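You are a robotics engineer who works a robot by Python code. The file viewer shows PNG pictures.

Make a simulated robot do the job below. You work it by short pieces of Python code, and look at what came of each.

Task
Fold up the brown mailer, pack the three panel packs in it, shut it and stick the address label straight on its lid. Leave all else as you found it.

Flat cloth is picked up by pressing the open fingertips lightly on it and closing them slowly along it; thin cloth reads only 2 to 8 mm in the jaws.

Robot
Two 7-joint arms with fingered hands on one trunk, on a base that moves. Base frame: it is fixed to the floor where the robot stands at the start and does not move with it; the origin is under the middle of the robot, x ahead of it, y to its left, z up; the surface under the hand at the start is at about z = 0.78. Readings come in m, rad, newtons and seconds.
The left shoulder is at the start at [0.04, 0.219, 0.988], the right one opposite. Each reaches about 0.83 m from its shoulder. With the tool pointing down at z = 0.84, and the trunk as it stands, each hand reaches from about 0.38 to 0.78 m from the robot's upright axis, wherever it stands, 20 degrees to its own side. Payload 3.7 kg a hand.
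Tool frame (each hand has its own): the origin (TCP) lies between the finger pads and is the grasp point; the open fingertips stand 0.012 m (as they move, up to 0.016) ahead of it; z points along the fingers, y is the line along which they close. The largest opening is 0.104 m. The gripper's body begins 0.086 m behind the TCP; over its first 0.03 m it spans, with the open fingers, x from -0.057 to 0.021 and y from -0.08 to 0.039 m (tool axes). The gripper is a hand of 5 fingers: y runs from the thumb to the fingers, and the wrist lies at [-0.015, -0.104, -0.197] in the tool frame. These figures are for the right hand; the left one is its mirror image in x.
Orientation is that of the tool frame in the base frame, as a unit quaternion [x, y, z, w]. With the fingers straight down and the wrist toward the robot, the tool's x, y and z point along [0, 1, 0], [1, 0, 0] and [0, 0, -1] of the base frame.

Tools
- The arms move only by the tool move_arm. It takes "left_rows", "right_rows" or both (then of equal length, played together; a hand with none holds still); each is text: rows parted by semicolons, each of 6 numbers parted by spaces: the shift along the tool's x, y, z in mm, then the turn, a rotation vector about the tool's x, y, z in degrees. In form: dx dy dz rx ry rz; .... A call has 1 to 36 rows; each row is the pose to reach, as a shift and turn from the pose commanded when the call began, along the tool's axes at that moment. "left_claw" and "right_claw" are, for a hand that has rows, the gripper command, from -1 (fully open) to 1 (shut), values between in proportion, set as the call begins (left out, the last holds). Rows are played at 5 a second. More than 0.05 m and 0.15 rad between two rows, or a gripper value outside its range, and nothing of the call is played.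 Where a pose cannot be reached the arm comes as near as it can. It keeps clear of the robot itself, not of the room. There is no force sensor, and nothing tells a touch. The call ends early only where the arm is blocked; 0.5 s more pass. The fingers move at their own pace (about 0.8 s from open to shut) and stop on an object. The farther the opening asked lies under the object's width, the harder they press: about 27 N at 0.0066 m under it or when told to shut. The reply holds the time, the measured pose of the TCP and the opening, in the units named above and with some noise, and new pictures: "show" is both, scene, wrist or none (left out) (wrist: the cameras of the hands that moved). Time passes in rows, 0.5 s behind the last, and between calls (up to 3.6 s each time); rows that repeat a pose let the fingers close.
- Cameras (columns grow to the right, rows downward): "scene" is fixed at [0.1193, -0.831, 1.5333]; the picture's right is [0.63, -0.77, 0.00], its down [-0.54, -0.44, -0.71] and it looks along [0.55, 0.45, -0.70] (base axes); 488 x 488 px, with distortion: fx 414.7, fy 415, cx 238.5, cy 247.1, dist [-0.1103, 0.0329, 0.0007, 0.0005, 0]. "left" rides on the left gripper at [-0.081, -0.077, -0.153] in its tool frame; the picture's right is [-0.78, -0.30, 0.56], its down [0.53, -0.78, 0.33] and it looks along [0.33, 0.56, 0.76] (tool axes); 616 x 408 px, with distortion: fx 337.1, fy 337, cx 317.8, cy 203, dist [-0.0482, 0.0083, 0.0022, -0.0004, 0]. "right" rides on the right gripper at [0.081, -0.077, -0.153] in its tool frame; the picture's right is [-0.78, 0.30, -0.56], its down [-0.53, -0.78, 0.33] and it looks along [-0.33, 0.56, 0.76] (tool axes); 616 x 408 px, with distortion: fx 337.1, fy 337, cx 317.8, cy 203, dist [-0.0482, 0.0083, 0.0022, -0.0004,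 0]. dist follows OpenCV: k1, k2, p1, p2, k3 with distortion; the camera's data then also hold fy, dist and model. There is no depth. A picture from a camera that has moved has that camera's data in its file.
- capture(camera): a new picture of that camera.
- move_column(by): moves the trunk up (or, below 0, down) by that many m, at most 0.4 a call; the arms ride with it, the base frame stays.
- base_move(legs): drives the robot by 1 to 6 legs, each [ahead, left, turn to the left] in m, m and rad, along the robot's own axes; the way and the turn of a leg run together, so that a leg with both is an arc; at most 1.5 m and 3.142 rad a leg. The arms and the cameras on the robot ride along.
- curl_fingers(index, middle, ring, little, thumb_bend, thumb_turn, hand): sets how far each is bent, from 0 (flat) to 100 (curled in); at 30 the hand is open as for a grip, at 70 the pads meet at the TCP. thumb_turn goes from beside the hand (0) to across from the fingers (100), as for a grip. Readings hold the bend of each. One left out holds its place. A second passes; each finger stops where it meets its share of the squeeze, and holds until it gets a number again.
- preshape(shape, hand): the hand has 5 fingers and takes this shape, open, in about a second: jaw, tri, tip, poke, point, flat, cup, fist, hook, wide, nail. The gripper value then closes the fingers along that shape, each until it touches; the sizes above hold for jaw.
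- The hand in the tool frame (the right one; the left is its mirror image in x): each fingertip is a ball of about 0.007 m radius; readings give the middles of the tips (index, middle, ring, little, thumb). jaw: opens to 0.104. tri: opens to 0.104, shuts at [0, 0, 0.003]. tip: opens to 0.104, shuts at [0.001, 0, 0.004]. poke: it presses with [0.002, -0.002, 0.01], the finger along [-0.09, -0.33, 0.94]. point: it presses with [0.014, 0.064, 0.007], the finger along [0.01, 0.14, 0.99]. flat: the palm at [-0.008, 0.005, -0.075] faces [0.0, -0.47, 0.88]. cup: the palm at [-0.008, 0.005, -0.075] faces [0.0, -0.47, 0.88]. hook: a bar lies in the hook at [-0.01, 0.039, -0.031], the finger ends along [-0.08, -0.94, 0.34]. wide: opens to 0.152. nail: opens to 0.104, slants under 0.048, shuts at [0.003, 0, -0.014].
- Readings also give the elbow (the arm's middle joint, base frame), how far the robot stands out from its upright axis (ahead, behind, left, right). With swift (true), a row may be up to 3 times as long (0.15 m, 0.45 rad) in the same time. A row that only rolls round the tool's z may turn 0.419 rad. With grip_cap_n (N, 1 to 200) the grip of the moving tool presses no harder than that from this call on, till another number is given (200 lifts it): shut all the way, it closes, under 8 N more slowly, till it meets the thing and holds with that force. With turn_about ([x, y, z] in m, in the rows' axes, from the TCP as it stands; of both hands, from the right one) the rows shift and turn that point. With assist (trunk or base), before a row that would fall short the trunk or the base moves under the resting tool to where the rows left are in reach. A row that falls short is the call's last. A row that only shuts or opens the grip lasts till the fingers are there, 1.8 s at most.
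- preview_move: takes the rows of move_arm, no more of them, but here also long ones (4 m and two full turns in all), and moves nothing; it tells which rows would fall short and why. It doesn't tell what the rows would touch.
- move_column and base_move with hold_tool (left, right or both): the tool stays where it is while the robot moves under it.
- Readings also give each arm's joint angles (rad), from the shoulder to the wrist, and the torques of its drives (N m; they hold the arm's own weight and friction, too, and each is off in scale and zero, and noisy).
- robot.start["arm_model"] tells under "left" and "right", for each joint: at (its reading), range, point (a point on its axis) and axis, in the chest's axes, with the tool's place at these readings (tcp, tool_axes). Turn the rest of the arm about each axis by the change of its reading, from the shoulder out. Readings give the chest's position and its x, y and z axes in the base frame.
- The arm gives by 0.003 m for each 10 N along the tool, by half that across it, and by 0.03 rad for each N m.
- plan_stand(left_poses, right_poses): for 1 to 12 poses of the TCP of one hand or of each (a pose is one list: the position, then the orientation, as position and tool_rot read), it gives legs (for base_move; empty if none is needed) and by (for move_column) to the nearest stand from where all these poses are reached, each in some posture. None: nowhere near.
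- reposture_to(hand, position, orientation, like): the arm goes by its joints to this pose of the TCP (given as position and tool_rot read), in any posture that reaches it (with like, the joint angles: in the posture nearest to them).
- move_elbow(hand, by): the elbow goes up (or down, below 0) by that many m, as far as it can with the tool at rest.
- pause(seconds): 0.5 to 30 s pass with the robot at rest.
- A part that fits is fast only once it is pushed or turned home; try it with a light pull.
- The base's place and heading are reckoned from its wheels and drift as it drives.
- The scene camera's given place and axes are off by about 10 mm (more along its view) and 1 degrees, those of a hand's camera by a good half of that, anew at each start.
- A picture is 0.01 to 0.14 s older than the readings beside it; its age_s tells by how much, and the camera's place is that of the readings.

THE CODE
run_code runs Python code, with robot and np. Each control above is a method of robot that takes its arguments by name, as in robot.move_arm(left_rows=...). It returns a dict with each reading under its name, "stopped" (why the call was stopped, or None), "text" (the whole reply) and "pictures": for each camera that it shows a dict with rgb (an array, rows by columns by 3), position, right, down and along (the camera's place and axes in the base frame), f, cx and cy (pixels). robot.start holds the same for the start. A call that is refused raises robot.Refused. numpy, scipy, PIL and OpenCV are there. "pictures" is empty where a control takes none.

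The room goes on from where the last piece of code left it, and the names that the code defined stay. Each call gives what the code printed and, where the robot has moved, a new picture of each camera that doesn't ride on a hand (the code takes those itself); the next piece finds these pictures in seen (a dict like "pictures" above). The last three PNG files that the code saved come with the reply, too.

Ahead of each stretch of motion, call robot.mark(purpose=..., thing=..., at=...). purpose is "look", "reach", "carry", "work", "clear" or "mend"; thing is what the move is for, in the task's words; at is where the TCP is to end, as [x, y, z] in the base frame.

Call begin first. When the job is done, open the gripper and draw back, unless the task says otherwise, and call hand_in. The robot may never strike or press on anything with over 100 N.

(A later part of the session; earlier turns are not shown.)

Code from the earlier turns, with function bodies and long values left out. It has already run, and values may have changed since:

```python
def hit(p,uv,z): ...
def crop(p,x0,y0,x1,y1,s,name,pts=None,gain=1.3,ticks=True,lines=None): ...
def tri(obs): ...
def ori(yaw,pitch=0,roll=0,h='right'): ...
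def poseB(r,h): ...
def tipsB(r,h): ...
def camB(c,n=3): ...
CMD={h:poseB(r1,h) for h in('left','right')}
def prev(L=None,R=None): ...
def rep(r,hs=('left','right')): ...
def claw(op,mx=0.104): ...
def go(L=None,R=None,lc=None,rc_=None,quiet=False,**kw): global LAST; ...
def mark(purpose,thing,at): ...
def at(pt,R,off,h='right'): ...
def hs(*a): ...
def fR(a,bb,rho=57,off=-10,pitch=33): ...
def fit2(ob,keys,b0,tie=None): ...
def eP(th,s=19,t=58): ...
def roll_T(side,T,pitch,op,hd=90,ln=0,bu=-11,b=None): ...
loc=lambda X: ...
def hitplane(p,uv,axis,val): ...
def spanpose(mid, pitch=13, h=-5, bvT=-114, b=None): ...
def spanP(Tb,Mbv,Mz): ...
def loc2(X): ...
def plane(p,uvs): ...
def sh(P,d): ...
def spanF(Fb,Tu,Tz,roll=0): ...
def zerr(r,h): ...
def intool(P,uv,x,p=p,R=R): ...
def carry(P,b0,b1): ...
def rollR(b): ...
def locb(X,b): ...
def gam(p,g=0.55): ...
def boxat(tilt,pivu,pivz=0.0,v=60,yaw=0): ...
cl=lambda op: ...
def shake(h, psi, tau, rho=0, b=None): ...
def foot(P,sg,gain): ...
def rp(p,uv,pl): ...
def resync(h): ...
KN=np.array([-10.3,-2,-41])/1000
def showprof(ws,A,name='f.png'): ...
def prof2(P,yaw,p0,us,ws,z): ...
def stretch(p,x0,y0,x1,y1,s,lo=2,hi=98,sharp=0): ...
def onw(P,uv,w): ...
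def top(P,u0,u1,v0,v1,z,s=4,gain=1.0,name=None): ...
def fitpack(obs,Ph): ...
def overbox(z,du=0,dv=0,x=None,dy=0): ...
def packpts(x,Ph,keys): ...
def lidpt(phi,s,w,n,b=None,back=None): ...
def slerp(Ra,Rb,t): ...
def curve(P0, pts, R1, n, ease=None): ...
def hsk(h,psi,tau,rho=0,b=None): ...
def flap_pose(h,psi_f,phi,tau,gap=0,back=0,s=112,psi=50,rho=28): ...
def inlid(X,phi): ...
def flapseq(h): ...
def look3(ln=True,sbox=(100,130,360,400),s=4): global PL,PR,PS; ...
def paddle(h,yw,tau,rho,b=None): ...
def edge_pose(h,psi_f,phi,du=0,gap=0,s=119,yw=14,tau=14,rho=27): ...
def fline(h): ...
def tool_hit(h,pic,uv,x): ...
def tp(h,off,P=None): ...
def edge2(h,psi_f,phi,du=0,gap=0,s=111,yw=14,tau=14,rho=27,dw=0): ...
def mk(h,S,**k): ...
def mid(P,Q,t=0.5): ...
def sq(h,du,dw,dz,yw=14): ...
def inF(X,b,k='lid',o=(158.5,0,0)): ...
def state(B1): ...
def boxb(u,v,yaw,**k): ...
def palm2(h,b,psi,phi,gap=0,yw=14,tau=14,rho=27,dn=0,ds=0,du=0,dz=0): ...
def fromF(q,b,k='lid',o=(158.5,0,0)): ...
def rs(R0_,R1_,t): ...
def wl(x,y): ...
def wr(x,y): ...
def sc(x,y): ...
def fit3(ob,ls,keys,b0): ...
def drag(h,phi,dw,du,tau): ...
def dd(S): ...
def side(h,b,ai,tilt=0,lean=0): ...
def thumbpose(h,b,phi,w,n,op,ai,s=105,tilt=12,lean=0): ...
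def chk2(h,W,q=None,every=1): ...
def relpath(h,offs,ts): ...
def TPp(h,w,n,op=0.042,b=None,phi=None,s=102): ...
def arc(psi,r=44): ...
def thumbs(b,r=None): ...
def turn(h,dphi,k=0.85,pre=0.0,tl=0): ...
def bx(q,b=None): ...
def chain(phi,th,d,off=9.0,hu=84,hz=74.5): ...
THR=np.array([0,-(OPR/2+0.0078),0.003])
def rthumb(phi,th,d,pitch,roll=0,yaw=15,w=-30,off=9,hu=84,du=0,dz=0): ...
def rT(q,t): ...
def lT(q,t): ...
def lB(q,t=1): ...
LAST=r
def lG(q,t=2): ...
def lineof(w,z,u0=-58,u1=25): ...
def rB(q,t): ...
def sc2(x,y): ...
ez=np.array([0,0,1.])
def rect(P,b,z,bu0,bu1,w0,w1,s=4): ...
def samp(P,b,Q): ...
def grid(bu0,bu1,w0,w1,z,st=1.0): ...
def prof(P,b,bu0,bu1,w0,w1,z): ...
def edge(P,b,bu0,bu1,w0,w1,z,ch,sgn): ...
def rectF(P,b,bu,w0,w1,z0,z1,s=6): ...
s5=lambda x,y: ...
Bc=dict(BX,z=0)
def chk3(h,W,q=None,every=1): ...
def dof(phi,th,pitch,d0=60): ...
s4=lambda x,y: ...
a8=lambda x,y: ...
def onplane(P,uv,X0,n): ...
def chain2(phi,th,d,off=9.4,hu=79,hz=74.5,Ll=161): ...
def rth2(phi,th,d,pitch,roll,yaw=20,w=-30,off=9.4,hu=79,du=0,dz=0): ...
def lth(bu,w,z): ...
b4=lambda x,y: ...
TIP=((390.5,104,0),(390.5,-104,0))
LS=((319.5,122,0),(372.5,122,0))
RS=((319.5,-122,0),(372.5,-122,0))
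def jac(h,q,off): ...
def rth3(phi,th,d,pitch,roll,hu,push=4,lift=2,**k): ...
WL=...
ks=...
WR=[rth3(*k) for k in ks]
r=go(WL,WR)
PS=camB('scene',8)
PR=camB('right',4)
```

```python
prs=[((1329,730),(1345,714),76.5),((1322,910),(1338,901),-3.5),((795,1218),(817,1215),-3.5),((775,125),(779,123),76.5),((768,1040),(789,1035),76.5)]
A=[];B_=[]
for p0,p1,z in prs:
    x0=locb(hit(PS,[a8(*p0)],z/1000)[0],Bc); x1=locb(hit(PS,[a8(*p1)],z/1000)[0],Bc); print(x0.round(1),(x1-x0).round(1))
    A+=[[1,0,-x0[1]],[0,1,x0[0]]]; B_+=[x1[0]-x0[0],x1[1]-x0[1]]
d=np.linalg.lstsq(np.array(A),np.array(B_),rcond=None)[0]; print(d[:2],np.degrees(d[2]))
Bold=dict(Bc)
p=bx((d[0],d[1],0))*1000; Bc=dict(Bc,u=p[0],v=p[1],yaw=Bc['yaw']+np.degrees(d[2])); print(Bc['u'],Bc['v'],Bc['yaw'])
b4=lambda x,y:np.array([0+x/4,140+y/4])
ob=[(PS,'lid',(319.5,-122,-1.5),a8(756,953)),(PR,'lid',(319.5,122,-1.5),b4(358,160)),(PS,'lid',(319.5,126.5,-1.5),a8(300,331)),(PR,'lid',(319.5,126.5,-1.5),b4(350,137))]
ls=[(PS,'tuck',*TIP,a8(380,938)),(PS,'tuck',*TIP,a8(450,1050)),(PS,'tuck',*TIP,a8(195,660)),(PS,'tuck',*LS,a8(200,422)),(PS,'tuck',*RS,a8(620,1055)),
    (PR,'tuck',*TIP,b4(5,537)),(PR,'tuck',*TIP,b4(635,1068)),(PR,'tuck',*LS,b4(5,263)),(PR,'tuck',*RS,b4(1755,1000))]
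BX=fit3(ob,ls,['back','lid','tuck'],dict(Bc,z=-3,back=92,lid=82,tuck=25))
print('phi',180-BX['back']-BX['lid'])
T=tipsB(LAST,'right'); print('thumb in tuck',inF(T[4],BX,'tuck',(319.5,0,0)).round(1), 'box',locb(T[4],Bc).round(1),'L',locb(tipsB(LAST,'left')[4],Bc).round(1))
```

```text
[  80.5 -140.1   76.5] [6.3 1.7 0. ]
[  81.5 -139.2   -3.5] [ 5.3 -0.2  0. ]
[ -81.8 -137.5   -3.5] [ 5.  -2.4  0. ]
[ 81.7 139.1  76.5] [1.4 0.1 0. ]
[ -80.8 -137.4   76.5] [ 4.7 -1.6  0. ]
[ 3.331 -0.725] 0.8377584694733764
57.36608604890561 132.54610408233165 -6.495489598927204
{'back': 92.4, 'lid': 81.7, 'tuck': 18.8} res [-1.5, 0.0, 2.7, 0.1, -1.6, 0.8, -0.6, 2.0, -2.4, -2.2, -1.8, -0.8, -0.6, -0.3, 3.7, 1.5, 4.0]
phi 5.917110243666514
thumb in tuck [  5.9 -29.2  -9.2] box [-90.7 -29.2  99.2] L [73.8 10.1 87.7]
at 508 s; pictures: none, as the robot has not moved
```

```python
THR2=np.array([0,-0.050,0.003])
def rth4(phi,th,d,pitch,roll,yaw,hu=77.3,push=0,w=-25,du=0,dz=0,TH=None):
    T,_,_=chain2(phi,th,d,8.6-push,hu)
    return at(bx((T[0]+du,w,T[1]+dz)),ori(Bc['yaw']+yaw,pitch,roll,'right'),THR2 if TH is None else TH,'right')
ks=[(8,20,20,41,9,19,77.3,0,-29),(9,21,35,40,8,18,77.3,0,-27),(8,22,48,39,7,17,77.3,0,-25),(5,24,56,39,6,16,77.3,0,-23),(2.3,30,57,39,5,15,77.3,1,-23),(2.6,38,56,39,4,14,77.3,3,-23),(3,46,55,39,3,14,77.3,3,-23),
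    (3.6,54,54,40,3,14,77.3,3,-23),(4.2,62,53,40,3,14,77.3,2,-23),(4.8,70,52,41,3,14,77.5,2,-23),(5.4,77,51,41,3,14,78,1.5,-23),(6,83,50.5,41,3,14,78.5,1,-23)]
WR=[rth4(*k) for k in ks]
for P in WR: print(locb(tp('right',THR2,P),Bc).round(1),[locb(tp('right',o,P),Bc).round(0) for o in ((0.006,0.05,0.003),(-0.028,0.05,0),(-0.015,-0.104,-0.197))])
chk2('right',WR,every=3)
prev(None,WR)
print(claw(0.085),claw(85))
```

```text
[-103.5  -29.   101.2] [array([-35.,   1., 167.]), array([-22., -31., 166.]), array([-248., -128.,  213.])]
[-117.7  -27.   100.8] [array([-47.,   2., 166.]), array([-36., -30., 164.]), array([-264., -119.,  216.])]
[-130.8  -25.    93.6] [array([-59.,   3., 157.]), array([-48., -29., 156.]), array([-278., -111.,  213.])]
[-138.8  -23.    78.4] [array([-66.,   4., 142.]), array([-56., -29., 141.]), array([-289., -103.,  198.])]
[-137.6  -23.    61.2] [array([-64.,   3., 125.]), array([-56., -30., 125.]), array([-290.,  -97.,  181.])]
[-132.4  -23.    53.9] [array([-59.,   2., 117.]), array([-51., -32., 118.]), array([-287.,  -91.,  174.])]
[-127.5  -23.    49.5] [array([-54.,   2., 113.]), array([-46., -32., 114.]), array([-284.,  -88.,  170.])]
[-122.1  -23.    46.6] [array([-49.,   1., 111.]), array([-42., -32., 112.]), array([-280.,  -89.,  164.])]
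[-117.1  -23.    45. ] [array([-44.,   1., 109.]), array([-37., -32., 110.]), array([-275.,  -89.,  163.])]
[-110.7  -23.    43.5] [array([-39.,   1., 109.]), array([-32., -32., 110.]), array([-271.,  -89.,  158.])]
[-105.1  -23.    43.5] [array([-34.,   1., 109.]), array([-26., -32., 110.]), array([-265.,  -89.,  158.])]
[-100.4  -23.    43.8] [array([-29.,   1., 110.]), array([-21., -32., 111.]), array([-260.,  -89.,  159.])]
  [-39. 129. 127.] [ 1.5   0.34 -1.84  2.3   0.01 -1.65  1.87] e 0.0000 m 0.22 elb [-134. -218.  268.]
  [-40. 129.  88.] [ 1.42  0.25 -1.91  2.22 -0.06 -1.77  1.9 ] e 0.0000 m 0.24 elb [-131. -191.  241.]
  [-25. 128.  79.] [ 1.41  0.25 -1.93  2.17 -0.08 -1.74  1.9 ] e 0.0001 m 0.27 elb [-132. -191.  239.]
  [ -9. 126.  79.] [ 1.42  0.27 -1.94  2.13 -0.1  -1.69  1.91] e 0.0001 m 0.32 elb [-132. -197.  242.]
 max step 0.1
every row is in reach
right fingertips at the last pose, as now bent (base frame): [[0.474, -0.357, 0.883], [0.474, -0.374, 0.883], [0.474, -0.391, 0.885], [0.467, -0.405, 0.896], [0.42, -0.363, 0.837]]
-0.6346153846153848 -1.0
at 508 s; pictures: scene
```

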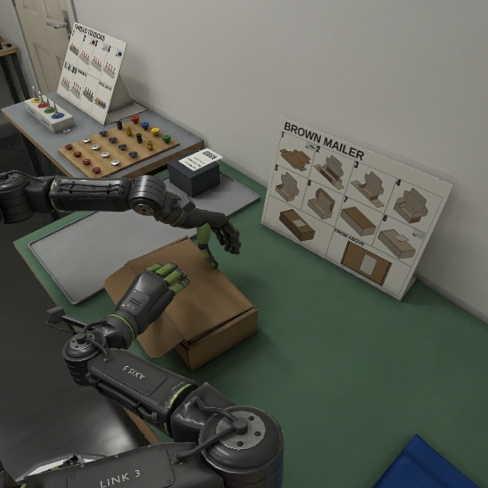

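```python
mark('work','mailer lid (fold its tuck flap)',WR[-1][0]*1000)
r=go(None,WR,rc_=claw(0.085))
rep(r,['left'])
BX=dict(Bc,z=-3.0,back=91.5,lid=180-91.5-6,tuck=83)
look3(True,(90,180,300,380),4)
print(locb(tipsB(r,'left')[4],Bc),locb(tipsB(r,'right')[4],Bc))
```

```text
right p [-12.  125.3  77.2] err [-2.5 -0.2 -1.7] [-0.2  0.7  0.3] open 0.0857 q [ 1.44  0.26 -1.94  2.13 -0.07 -1.69  1.91] elb [-134. -195.  244.]
   tips [[27.2, 137.2, 106.7], [30.6, 120.9, 106.2], [31.0, 102.7, 107.1], [21.4, 86.6, 117.5], [-51.8, 118.7, 39.9]] tq [13.6  0.5  5.6 -0.6 -1.5 -0.5  0.1]
left p [161.9 137.9  88.1] err [0.4 1.1 6.7] [-0.4  0.2  0.1] open 0.0458 q [ 1.39  0.52 -1.39  1.39  1.09 -0.89  1.18] elb [-155.  447.  244.]
   tips [[192.7, 131.8, 87.3], [191.7, 148.5, 79.0], [191.4, 164.1, 74.8], [193.4, 181.7, 79.1], [133.0, 135.2, 87.1]] tq [10.4  0.5  0.7  1.2  0.2 -0.6 -0.5]
[74.88  11.193 87.126] [-106.855  -26.08    39.879]
at 511 s; pictures: scene, l.png, s.png
```

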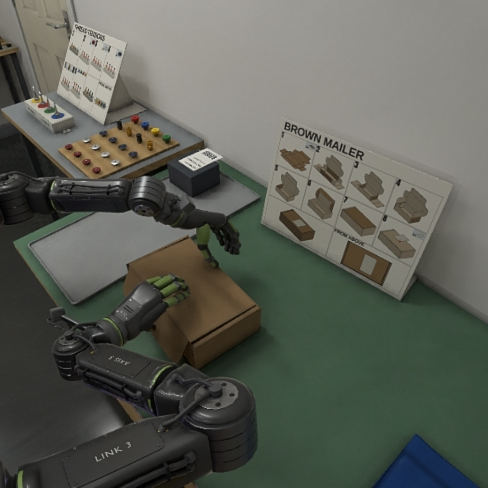

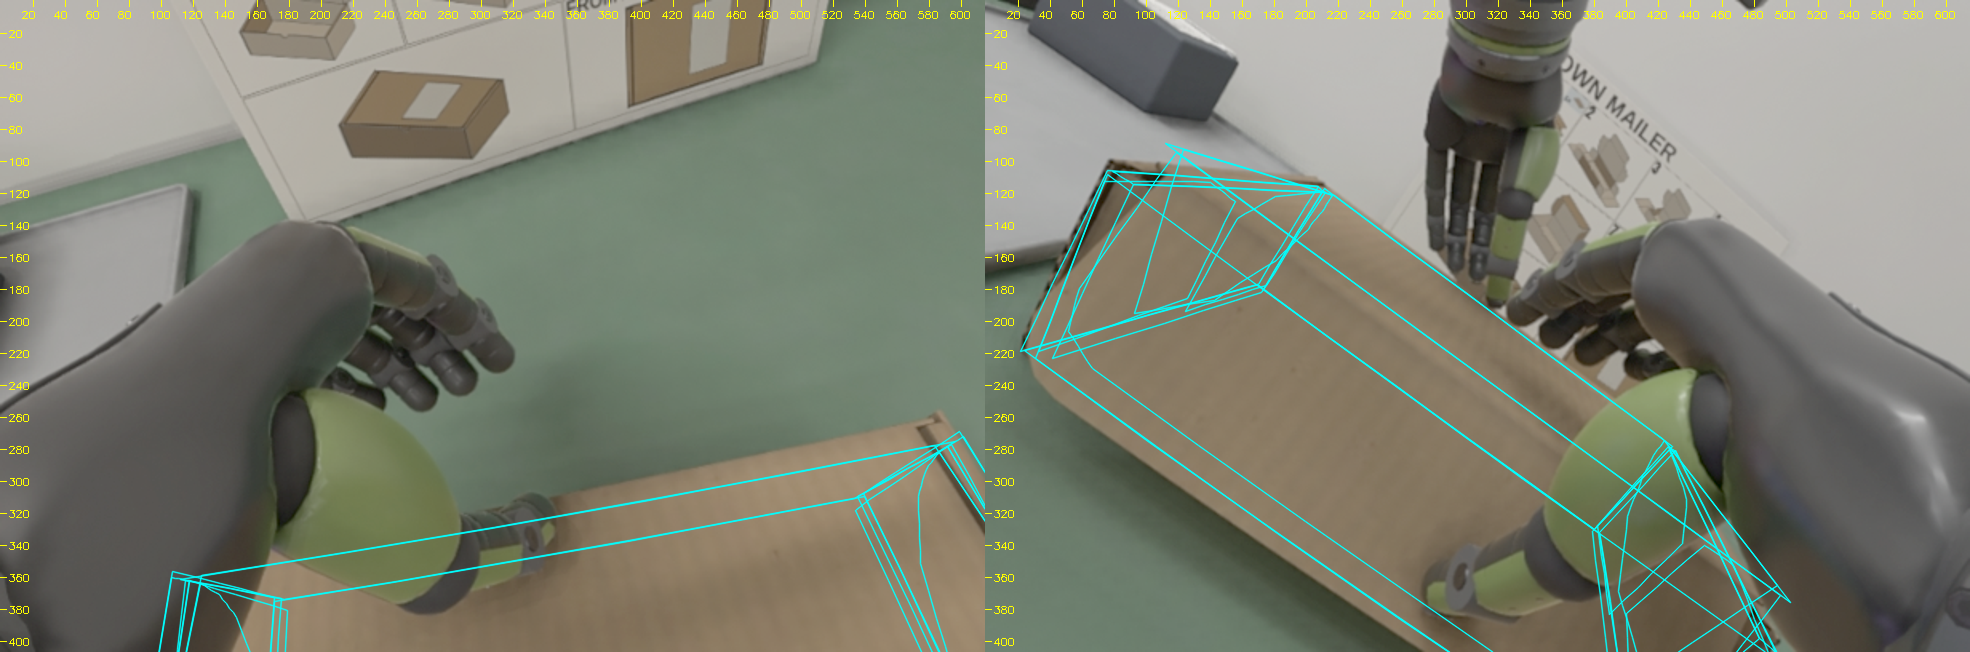

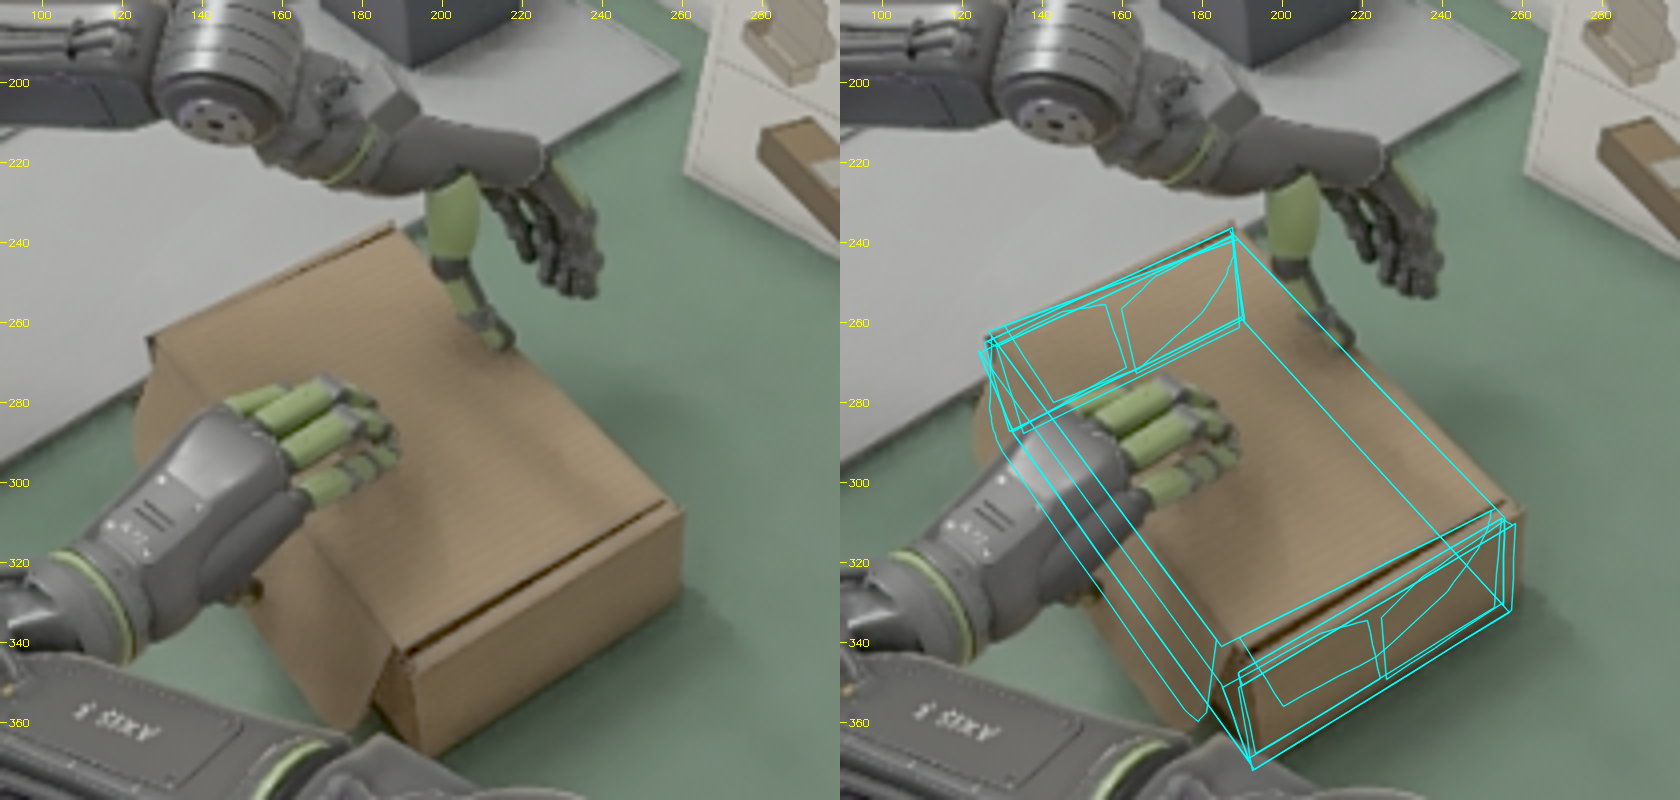

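```python
PS=camB('scene',8); PR=camB('right',4); PL=camB('left',4)
crop(PS,90,220,270,380,8,'a.png',gain=1.4)
crop(PR,0,80,500,408,3.9,'b.png',gain=1.3)
q=np.array(LAST['right_joint angles']); J=jac('right',q,THR2); print(J.round(2))
```

```text
[[ 0.25 -0.    0.39]
 [ 0.25 -0.42 -0.03]
 [ 0.1   0.19  0.34]
 [-0.36  0.12  0.04]
 [-0.09 -0.08 -0.17]
 [-0.08  0.17 -0.05]
 [-0.01  0.08  0.02]]
at 511 s; pictures: a.png, b.png
```

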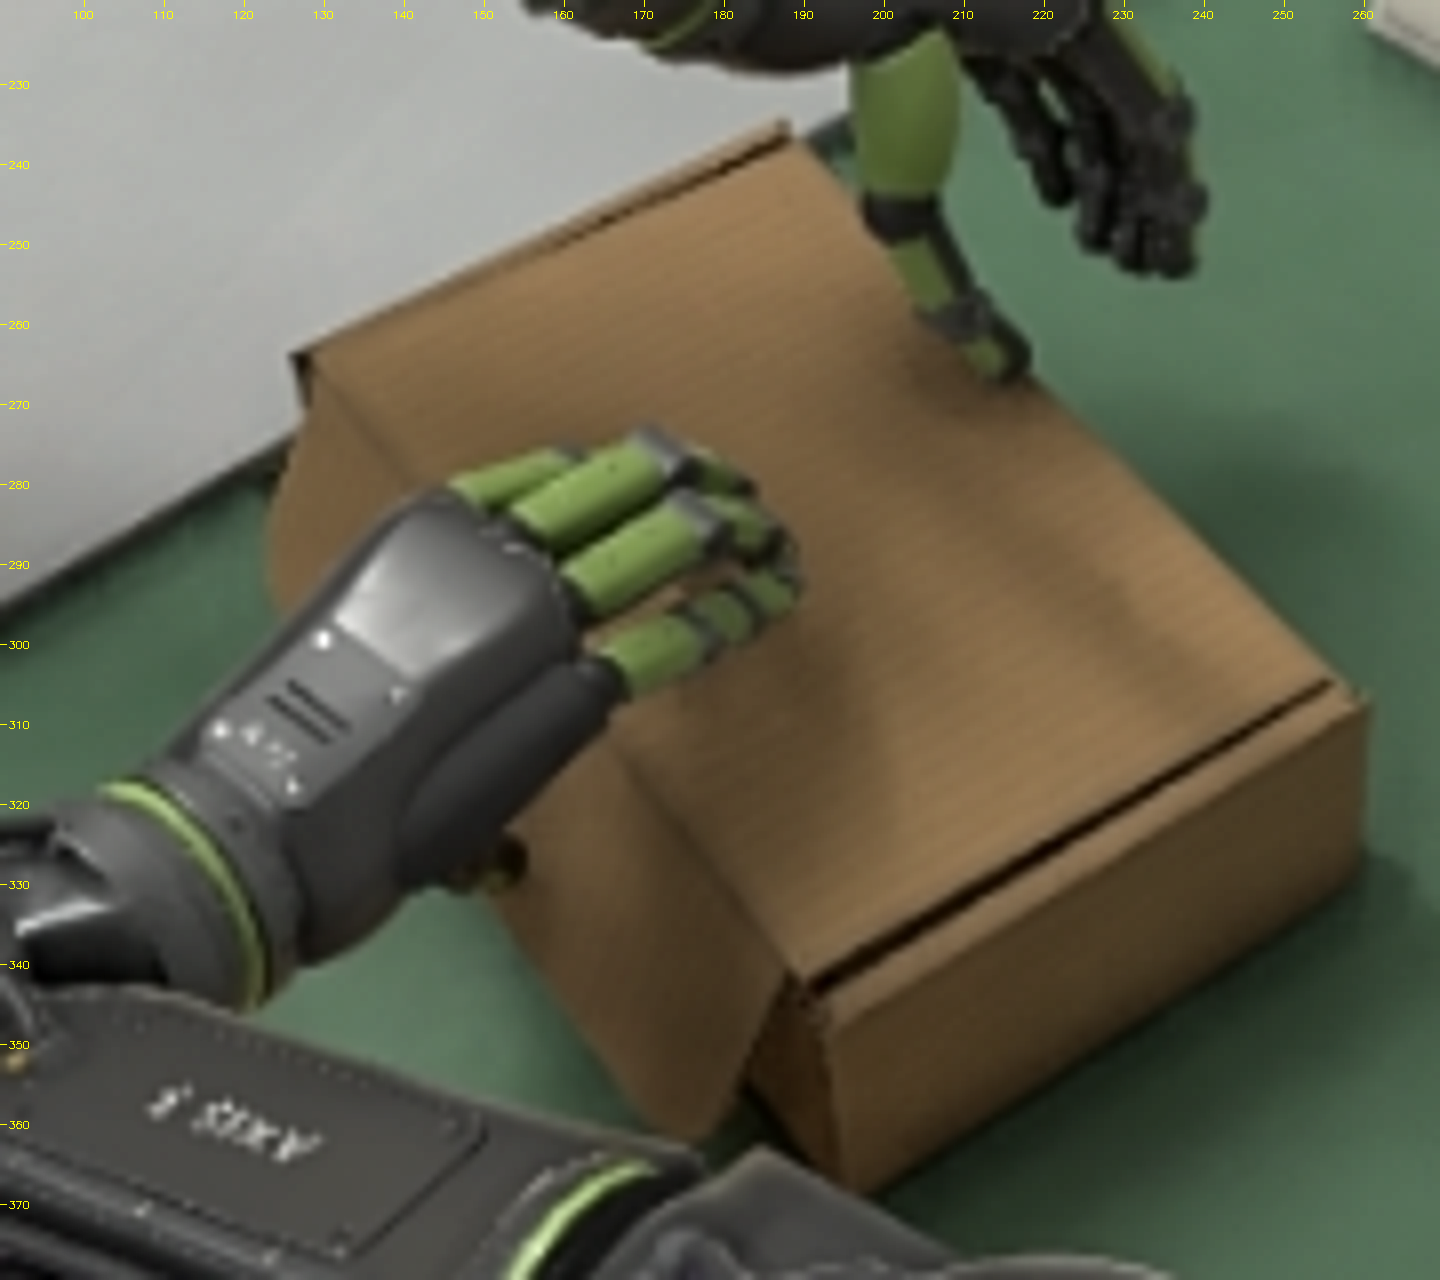

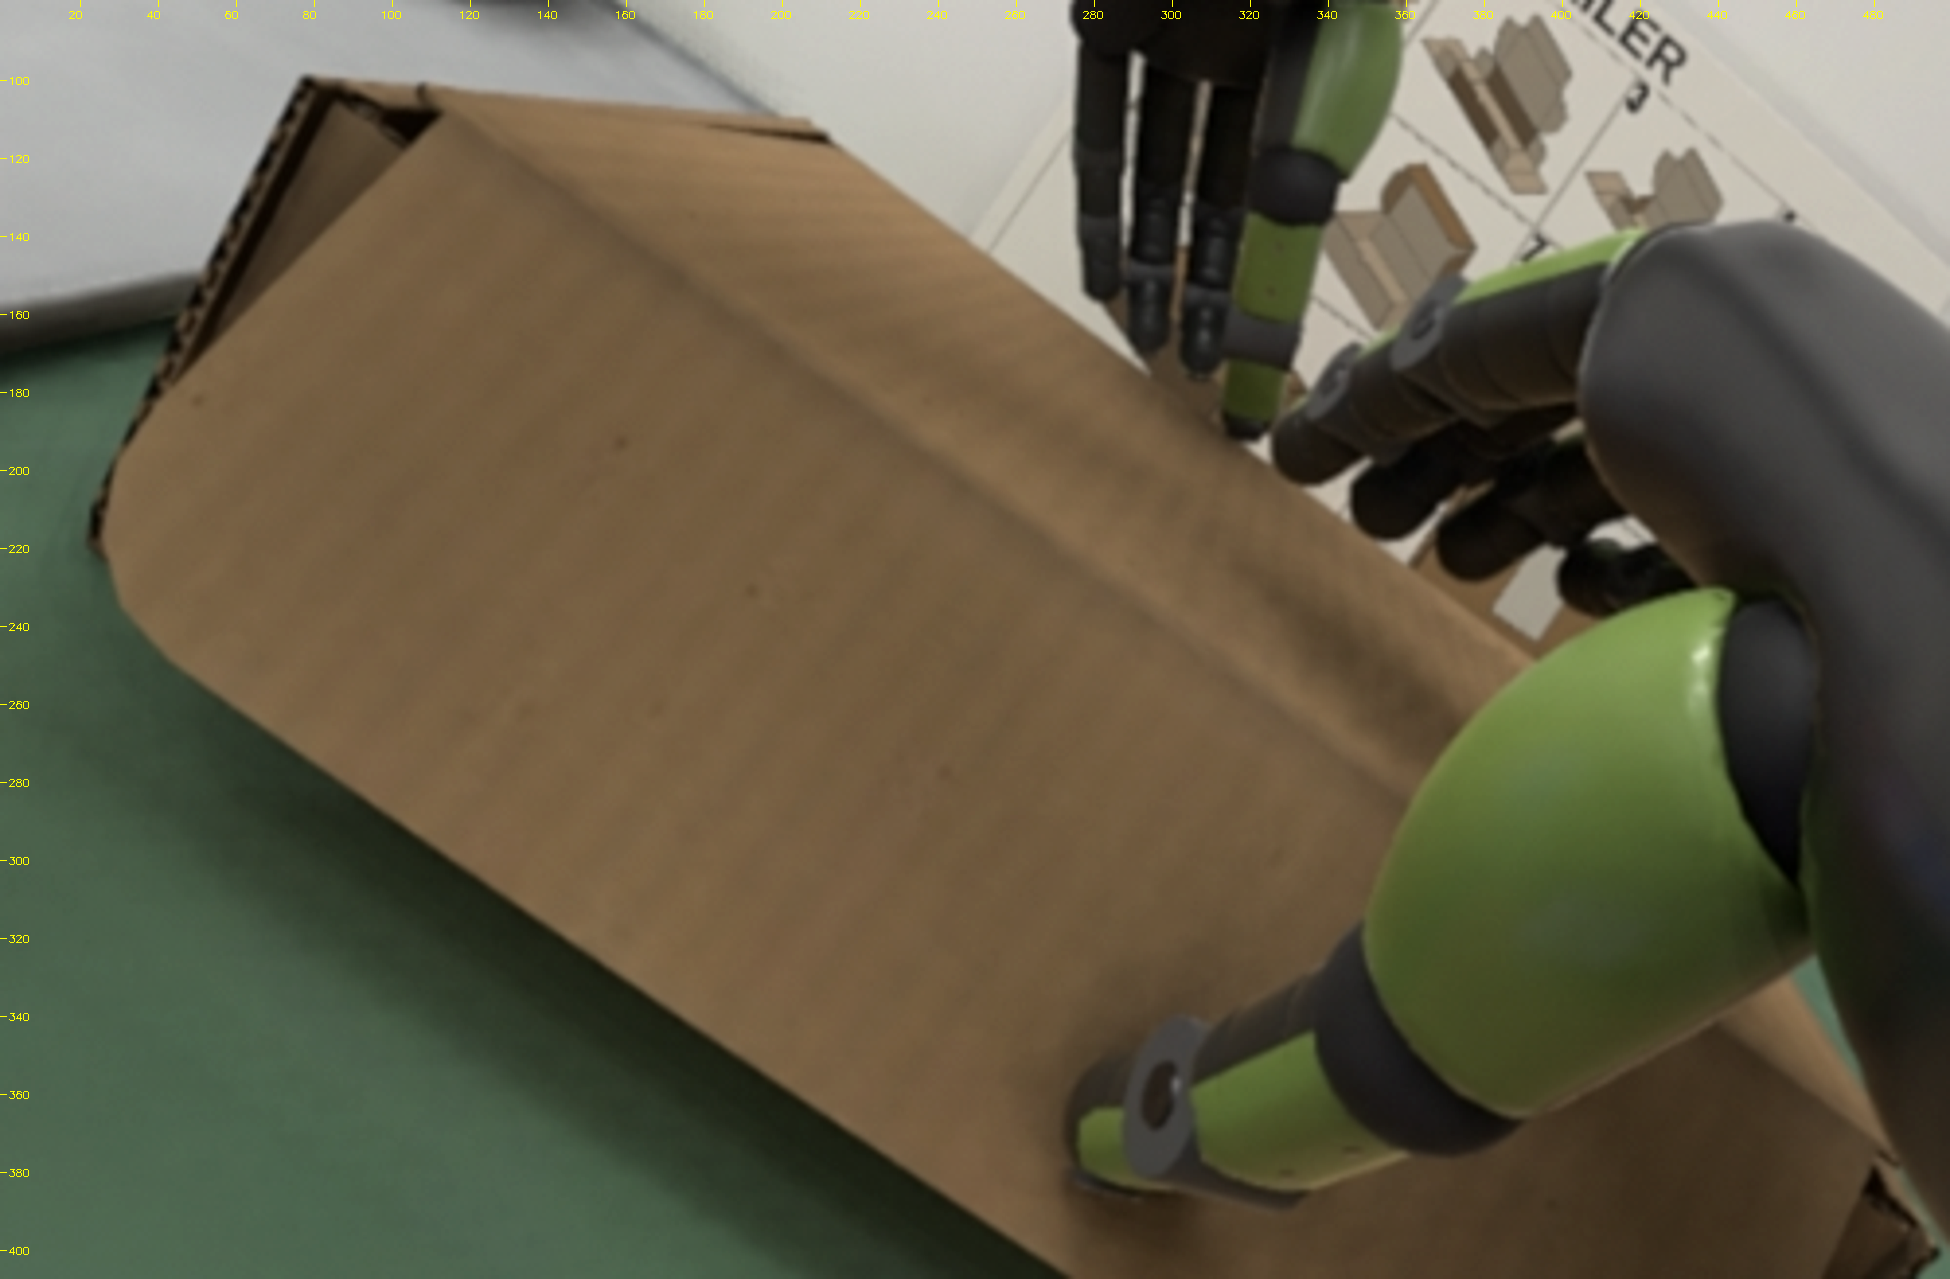

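```python
def upd(prs,P):
    global Bc
    A=[];B_=[]
    for p0,p1,z in prs:
        x0=locb(hit(P,[a8(*p0)],z/1000)[0],Bc); x1=locb(hit(P,[a8(*p1)],z/1000)[0],Bc); print(x0.round(1),(x1-x0).round(1))
        A+=[[1,0,-x0[1]],[0,1,x0[0]]]; B_+=[x1[0]-x0[0],x1[1]-x0[1]]
    d=np.linalg.lstsq(np.array(A),np.array(B_),rcond=None)[0]
    p=bx((d[0],d[1],0))*1000; Bc=dict(Bc,u=p[0],v=p[1],yaw=Bc['yaw']+np.degrees(d[2])); print(d[:2],np.degrees(d[2]),'->',Bc['u'],Bc['v'],Bc['yaw'])
upd([((1345,714),(1371,700),76.5),((1338,901),(1362,884),-3.5),((779,123),(786,119),76.5),((789,1035),(829,1022),76.5),((277,354),(291,354),76.5)],PS)
b4=lambda x,y:np.array([0+x/3.9,80+y/3.9])
ob=[(PS,'lid',(319.5,-122,-1.5),a8(786,962)),(PR,'lid',(319.5,122,-1.5),b4(443,110)),(PR,'lid',(319.5,-122,-1.5),b4(1874,1160)),(PR,'lid',(319.5,126.5,-1.5),b4(424,84))]
ls=[(PS,'tuck',*TIP,a8(500,925)),(PS,'tuck',*TIP,a8(625,1110)),(PS,'tuck',*LS,a8(287,462)),(PS,'tuck',*RS,a8(745,1070)),
    (PR,'tuck',*TIP,b4(170,660)),(PR,'tuck',*TIP,b4(1070,1275)),(PR,'tuck',*LS,b4(195,365)),(PR,'tuck',*RS,b4(1822,1275))]
BX=fit3(ob,ls,['back','lid','tuck'],dict(Bc,z=-3,back=92,lid=84,tuck=65))
print('phi',180-BX['back']-BX['lid'])
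T=tipsB(LAST,'right'); print('thumb in tuck',inF(T[4],BX,'tuck',(319.5,0,0)).round(1), 'box',locb(T[4],Bc).round(1),'L',locb(tipsB(LAST,'left')[4],Bc).round(1))
print('front wall top', locb(hit(PR,[b4(330,92)],0.0755)[0],Bc), locb(hit(PR,[b4(1915,1250)],0.0755)[0],Bc),'outer wall corner',locb(hit(PR,[b4(305,78)],0.0755)[0],Bc),locb(hit(PR,[b4(1940,1250)],0.0755)[0],Bc))
```

```text
[  81.5 -138.9   76.5] [ 8.1 -0.4  0. ]
[  81.3 -139.9   -3.5] [8.6 0.5 0. ]
[ 81.9 138.8  76.5] [2.6 0.3 0. ]
[ -81.4 -137.1   76.5] [ 9.5 -2.4  0. ]
[-83.6 139.1  76.5] [ 3.3 -2.4  0. ]
[ 5.876 -1.182] 1.1138618819717387 -> 63.07093443219489 130.70647069572505 -5.381627716955466
{'back': 94.2, 'lid': 82.7, 'tuck': 65.7} res [-1.8, 1.1, 2.7, 1.1, 8.1, -0.3, 0.3, 2.5, -0.6, 0.2, -0.8, -1.4, -1.1, 1.3, 5.1, 5.1]
phi 3.0492222519242063
thumb in tuck [ 51.1 -22.7  -4.2] box [-113.2  -22.7   39.9] L [69.2 11.  87.1]
front wall top [-81.599 140.714  75.5  ] [ -88.836 -131.224   75.5  ] outer wall corner [-82.728 143.786  75.5  ] [ -83.69  -139.012   75.5  ]
at 511 s; pictures: none, as the robot has not moved
```

```python
TH3=locb(tp('right',THR2,CMD['right']),Bc); print('cmd thumb',TH3)
T0=chain2(3,68,51.5,8.6,76.5)[0]; OFF=np.array([TH3[0]-T0[0],TH3[2]-T0[1]]); print(OFF)
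R_=CMD['right'][1]
def rth5(phi,th,d,hu=76.5,k=1.0,R=None,w=None):
    T=chain2(phi,th,d,8.6,hu)[0]+OFF*k
    return at(bx((T[0],TH3[1] if w is None else w,T[1])),R_ if R is None else R,THR2,'right')
ks=[(3,68,51.5,76.5,1),(3,68,51.5,76.5,1),(3.3,74,50.8,77,1),(4.5,80,50.2,77.5,1.05),(7,84.5,50,78,1.1),(10,87,50,78,1.1),(13,89,50,78,1.1)]
WR=[rth5(*k) for k in ks]
PLc=CMD['left']
WL=[sh(PLc,-ez*4),sh(PLc,-ez*7),sh(PLc,-ez*7),sh(PLc,-ez*7),sh(PLc,-ez*6.6),sh(PLc,-ez*6.2),sh(PLc,-ez*5.8)]
for P in WR: print(locb(tp('right',THR2,P),Bc).round(1))
mark('work','mailer lid (fold its tuck flap)',WR[-1][0]*1000)
r=go(WL,WR[1:]+[WR[-1]] if False else WR)
BX=dict(Bc,z=-3.0,back=92,lid=180-92-13,tuck=89)
look3(True,(90,180,300,380),4)
print(locb(tipsB(r,'left')[4],Bc),locb(tipsB(r,'right')[4],Bc),chain2(13,89,50,8.6,78))
```

```text
cmd thumb [-106.664  -19.748   43.833]
[7.175 3.947]
[-106.7  -19.7   43.8]
[-106.7  -19.7   43.8]
[-101.5  -19.7   42.6]
[-96.4 -19.7  44.8]
[-93.1 -19.7  51.5]
[-92.3 -19.7  60. ]
[-91.4 -19.7  68.6]
left p [162.8 135.9  89.3] err [ 1.3 -0.9 13.7] [-0.7  0.   0.2] open 0.0468 q [ 1.38  0.52 -1.38  1.39  1.09 -0.89  1.17] elb [-154.  444.  242.]
   tips [[193.6, 129.9, 88.7], [192.6, 146.5, 80.2], [192.2, 162.1, 75.9], [194.3, 179.7, 80.1], [132.6, 132.8, 88.3]] tq [ 6.4  1.2 -1.5  1.8  0.6 -1.4 -0.7]
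right p [  1.1 124.9 101.1] err [-4.6  0.8 -2.5] [-0.   0.6 -0.1] open 0.0857 q [ 1.49  0.28 -1.89  2.13 -0.   -1.65  1.88] elb [-128. -203.  260.]
   tips [[40.3, 136.5, 130.7], [43.6, 120.1, 130.2], [43.8, 101.9, 131.1], [36.0, 85.4, 140.5], [-34.8, 121.9, 67.2]] tq [15.6  2.1  6.1 -2.3 -1.8 -1.1 -0.1]
[69.058  8.654 88.266] [-96.595 -17.927  67.182] (array([-99.314,  64.283]), array([-78.874, 110.717]), array([-96.05 ,  41.826]))
at 513 s; pictures: scene, l.png, s.png
```

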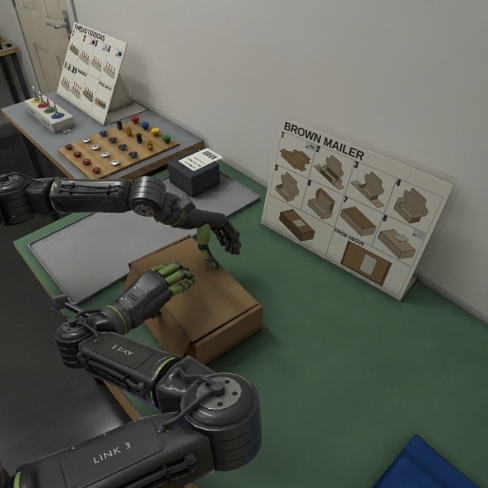

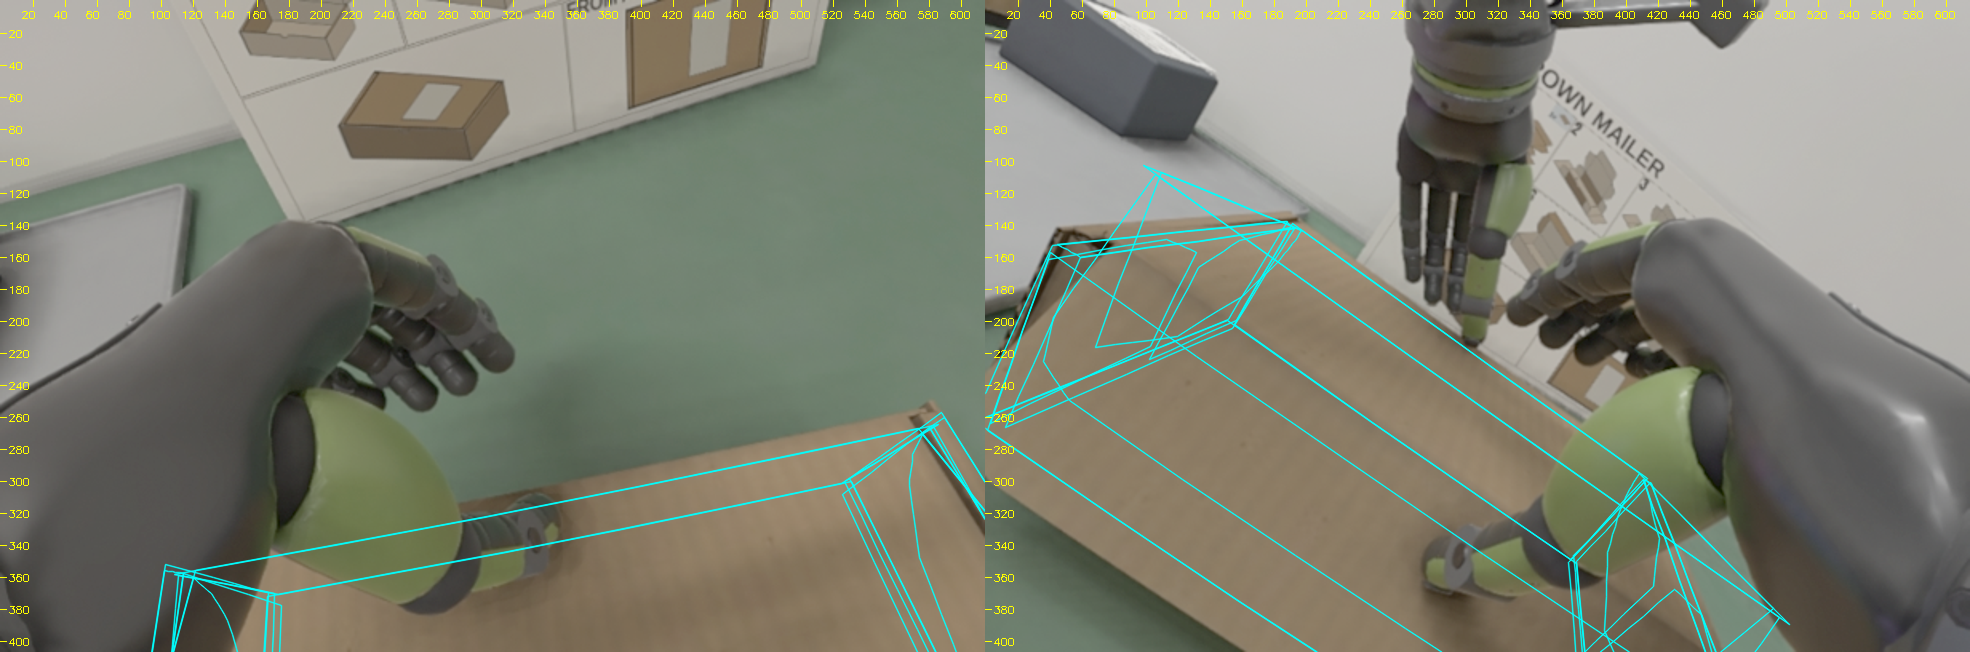

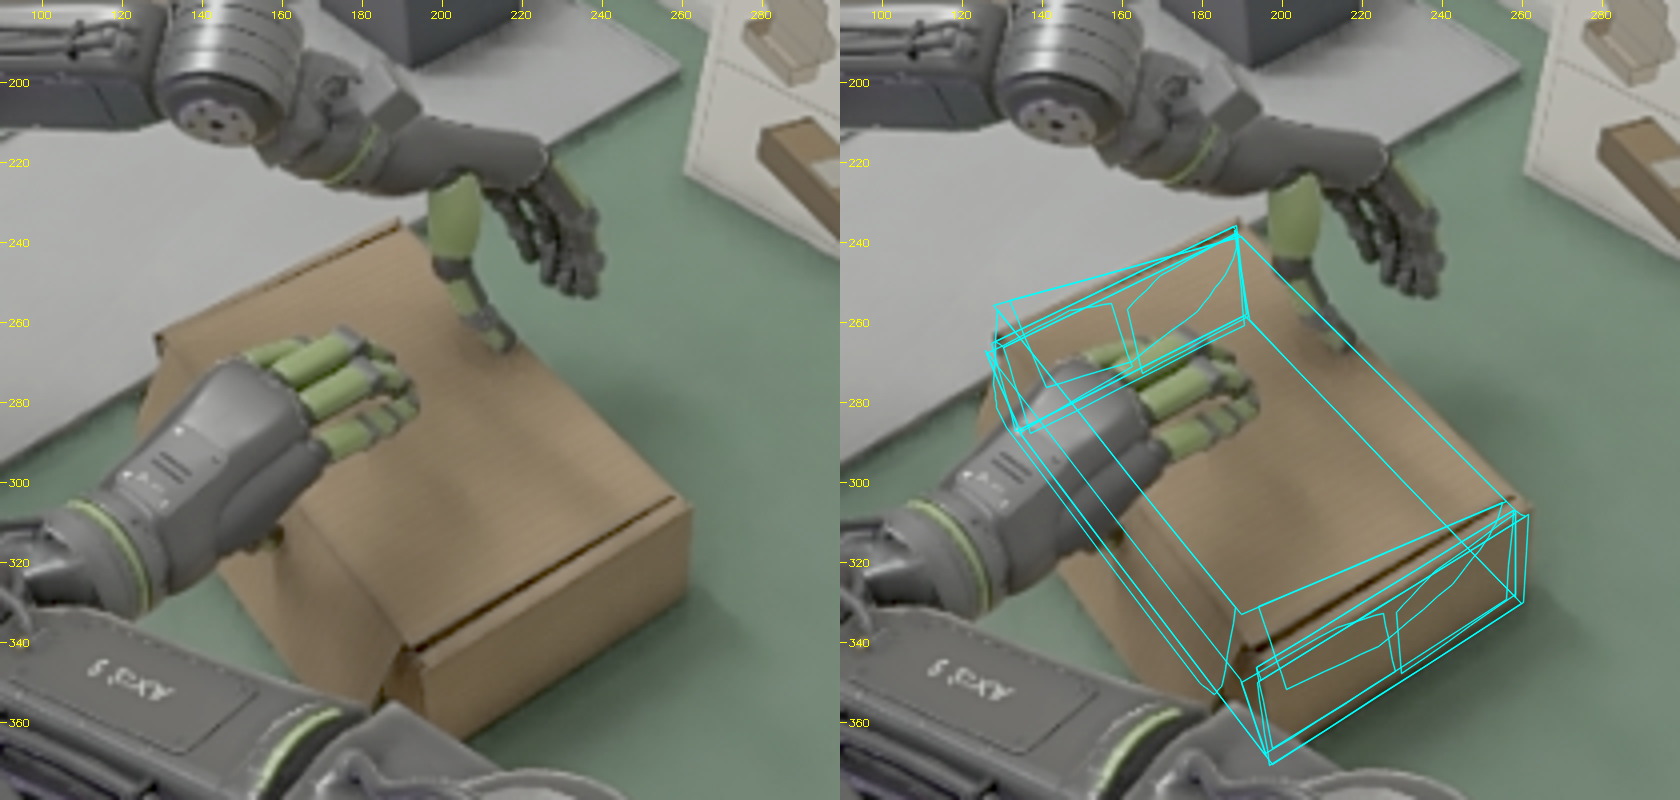

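```python
PS=camB('scene',8); PR=camB('right',4); PL=camB('left',4)
print('KN',KN)
def intool(P,h,uv,x):
    p,R=poseB(LAST,h); X=onplane(P,np.array(uv,float),p+R[:,0]*x/1000,R[:,0]); return (R.T@(X-p)*1000).round(1)
crop(PR,250,120,480,408,4,'a.png',gain=1.5)
crop(PL,150,120,380,408,4,'b.png',gain=1.5)
for h in('left','right'):
    p,R=poseB(LAST,h); print(h,((tipsB(LAST,h)-p)@R*1000).round(1).tolist(),LAST[h+'_bend'])
```

```text
KN [-0.01  -0.002 -0.041]
left [[-6.3, 30.4, 4.2], [12.4, 30.3, 3.6], [28.1, 30.7, -0.1], [41.4, 33.6, -12.2], [-0.8, -30.3, 1.7]] [52.0, 52.0, 52.0, 52.0, 52.0, 100.0]
right [[6.2, 49.9, 4.0], [-10.5, 50.4, 4.3], [-28.4, 49.4, 1.3], [-43.1, 48.0, -13.1], [1.5, -49.4, 2.6]] [37.0, 37.0, 37.0, 40.0, 37.0, 98.0]
at 513 s; pictures: a.png, b.png
```

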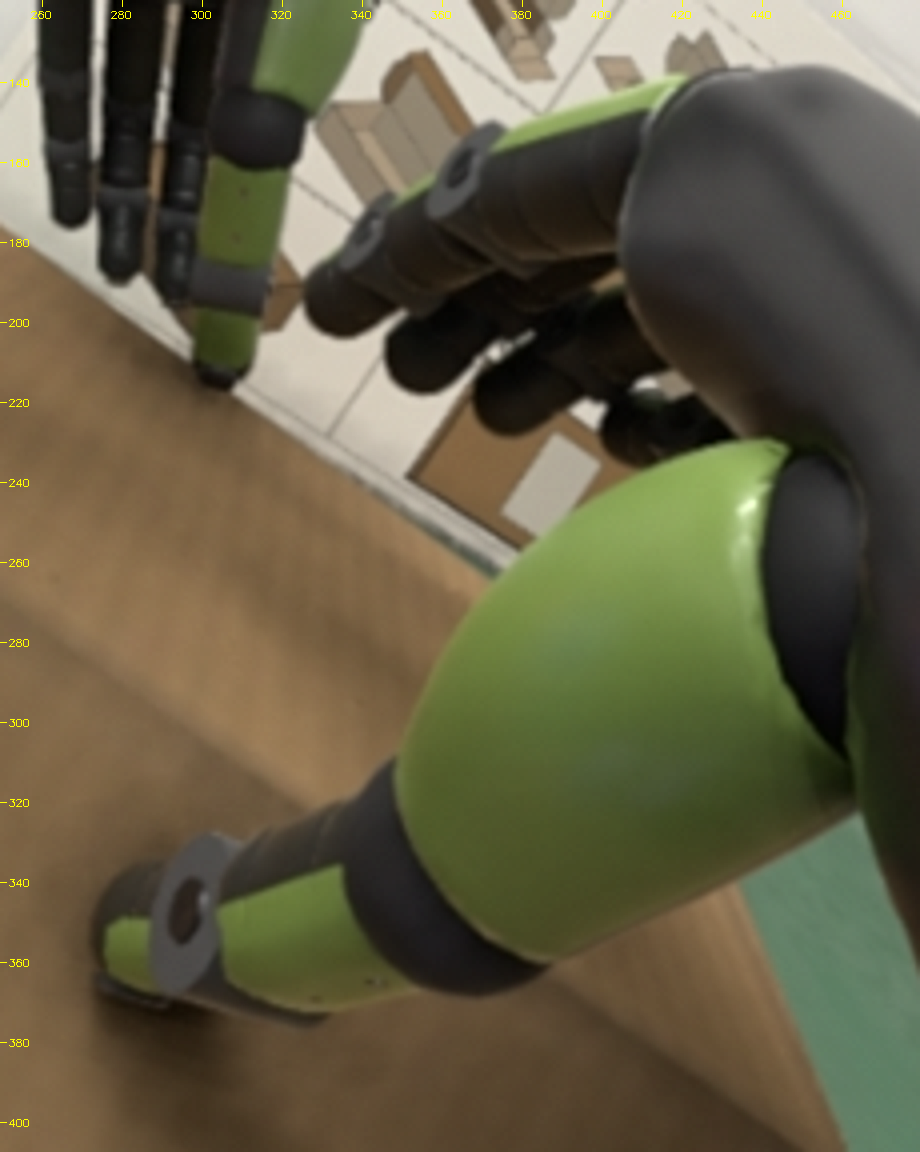

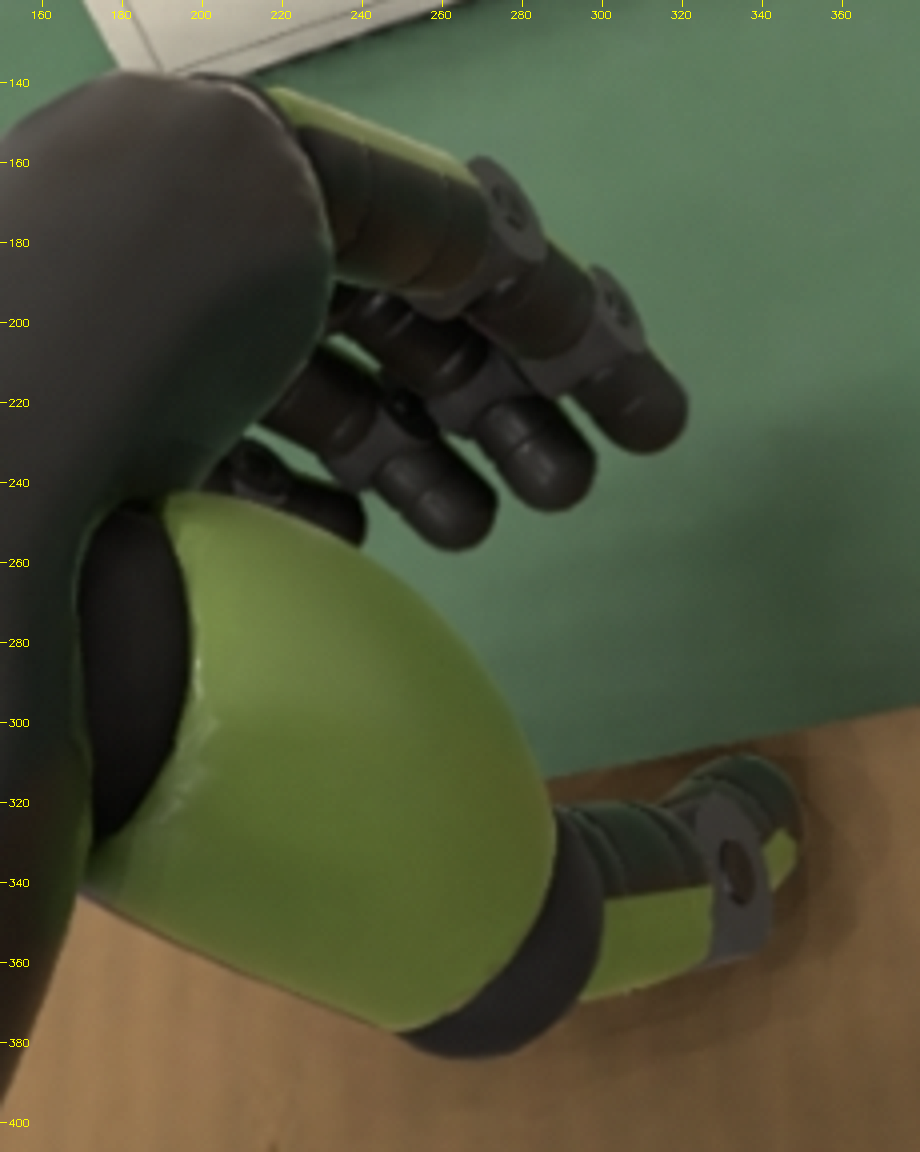

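```python
ra=lambda x,y:(250+x/4,120+y/4); la=lambda x,y:(150+x/4,120+y/4)
print('R tip check',intool(PR,'right',ra(345,295),6.2))
for x in (14,17): print('R idx PIP',intool(PR,'right',ra(458,172),x+1),'DIP',intool(PR,'right',ra(368,232),x))
print('L tip check',intool(PL,'left',la(643,405),-6.3))
for x in (-14,-17): print('L idx PIP',intool(PL,'left',la(510,210),x-1),'DIP',intool(PL,'left',la(620,310),x))
print('R thumb tip',intool(PR,'right',ra(150,925),1.5),'IP',intool(PR,'right',ra(186,910),12),'MCP',intool(PR,'right',ra(470,870),0),intool(PR,'right',ra(470,870),-4))
print('L thumb tip',intool(PL,'left',la(740,818),-0.8),'IP',intool(PL,'left',la(737,873),-11),'MCP',intool(PL,'left',la(470,925),0),intool(PL,'left',la(470,925),4))
# L thumb from the other two cameras
for nm,(uvs,uvr) in {'tip':((215.3,265.3),ra(218,362)),'IP':((210,259.8),ra(228,282)),'MCP':((202.3,247.3),ra(258,127))}.items():
    X,res=tri([(PS,np.array(uvs)),(PR,np.array(uvr))]); p,R=poseB(LAST,'left'); print(nm,(R.T@(X-p)*1000).round(1),res)
```

```text
R tip check [ 6.2 50.3  0.7]
R idx PIP [ 15.   48.1 -37.1] DIP [ 14.   49.4 -15.3]
R idx PIP [ 18.   42.5 -42.4] DIP [ 17.   43.8 -21.5]
L tip check [-6.3 30.4  3.3]
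L idx PIP [-15.   42.9 -33.1] DIP [-14.   37.3  -9.7]
L idx PIP [-18.   37.6 -38.7] DIP [-17.   32.4 -16.2]
R thumb tip [  1.5 -46.6   2.1] IP [ 12.  -49.  -24.8] MCP [ -0.  -40.7 -52.7] [ -4.  -38.9 -47.8]
L thumb tip [ -0.8 -29.2   1.3] IP [-11.  -40.5 -23.2] MCP [  0.  -41.3 -52.6] [  4.  -39.8 -47.6]
tip [ -0.5 -29.3   5. ] [array([0., 0.]), array([-0. , -0.1])]
IP [ -0.7 -35.9 -15. ] [array([-0.2, -0.7]), array([0.2, 1.7])]
MCP [ -3.1 -42.7 -51.1] [array([-0.4, -1. ]), array([0.5, 2.7])]
at 513 s; pictures: none, as the robot has not moved
```

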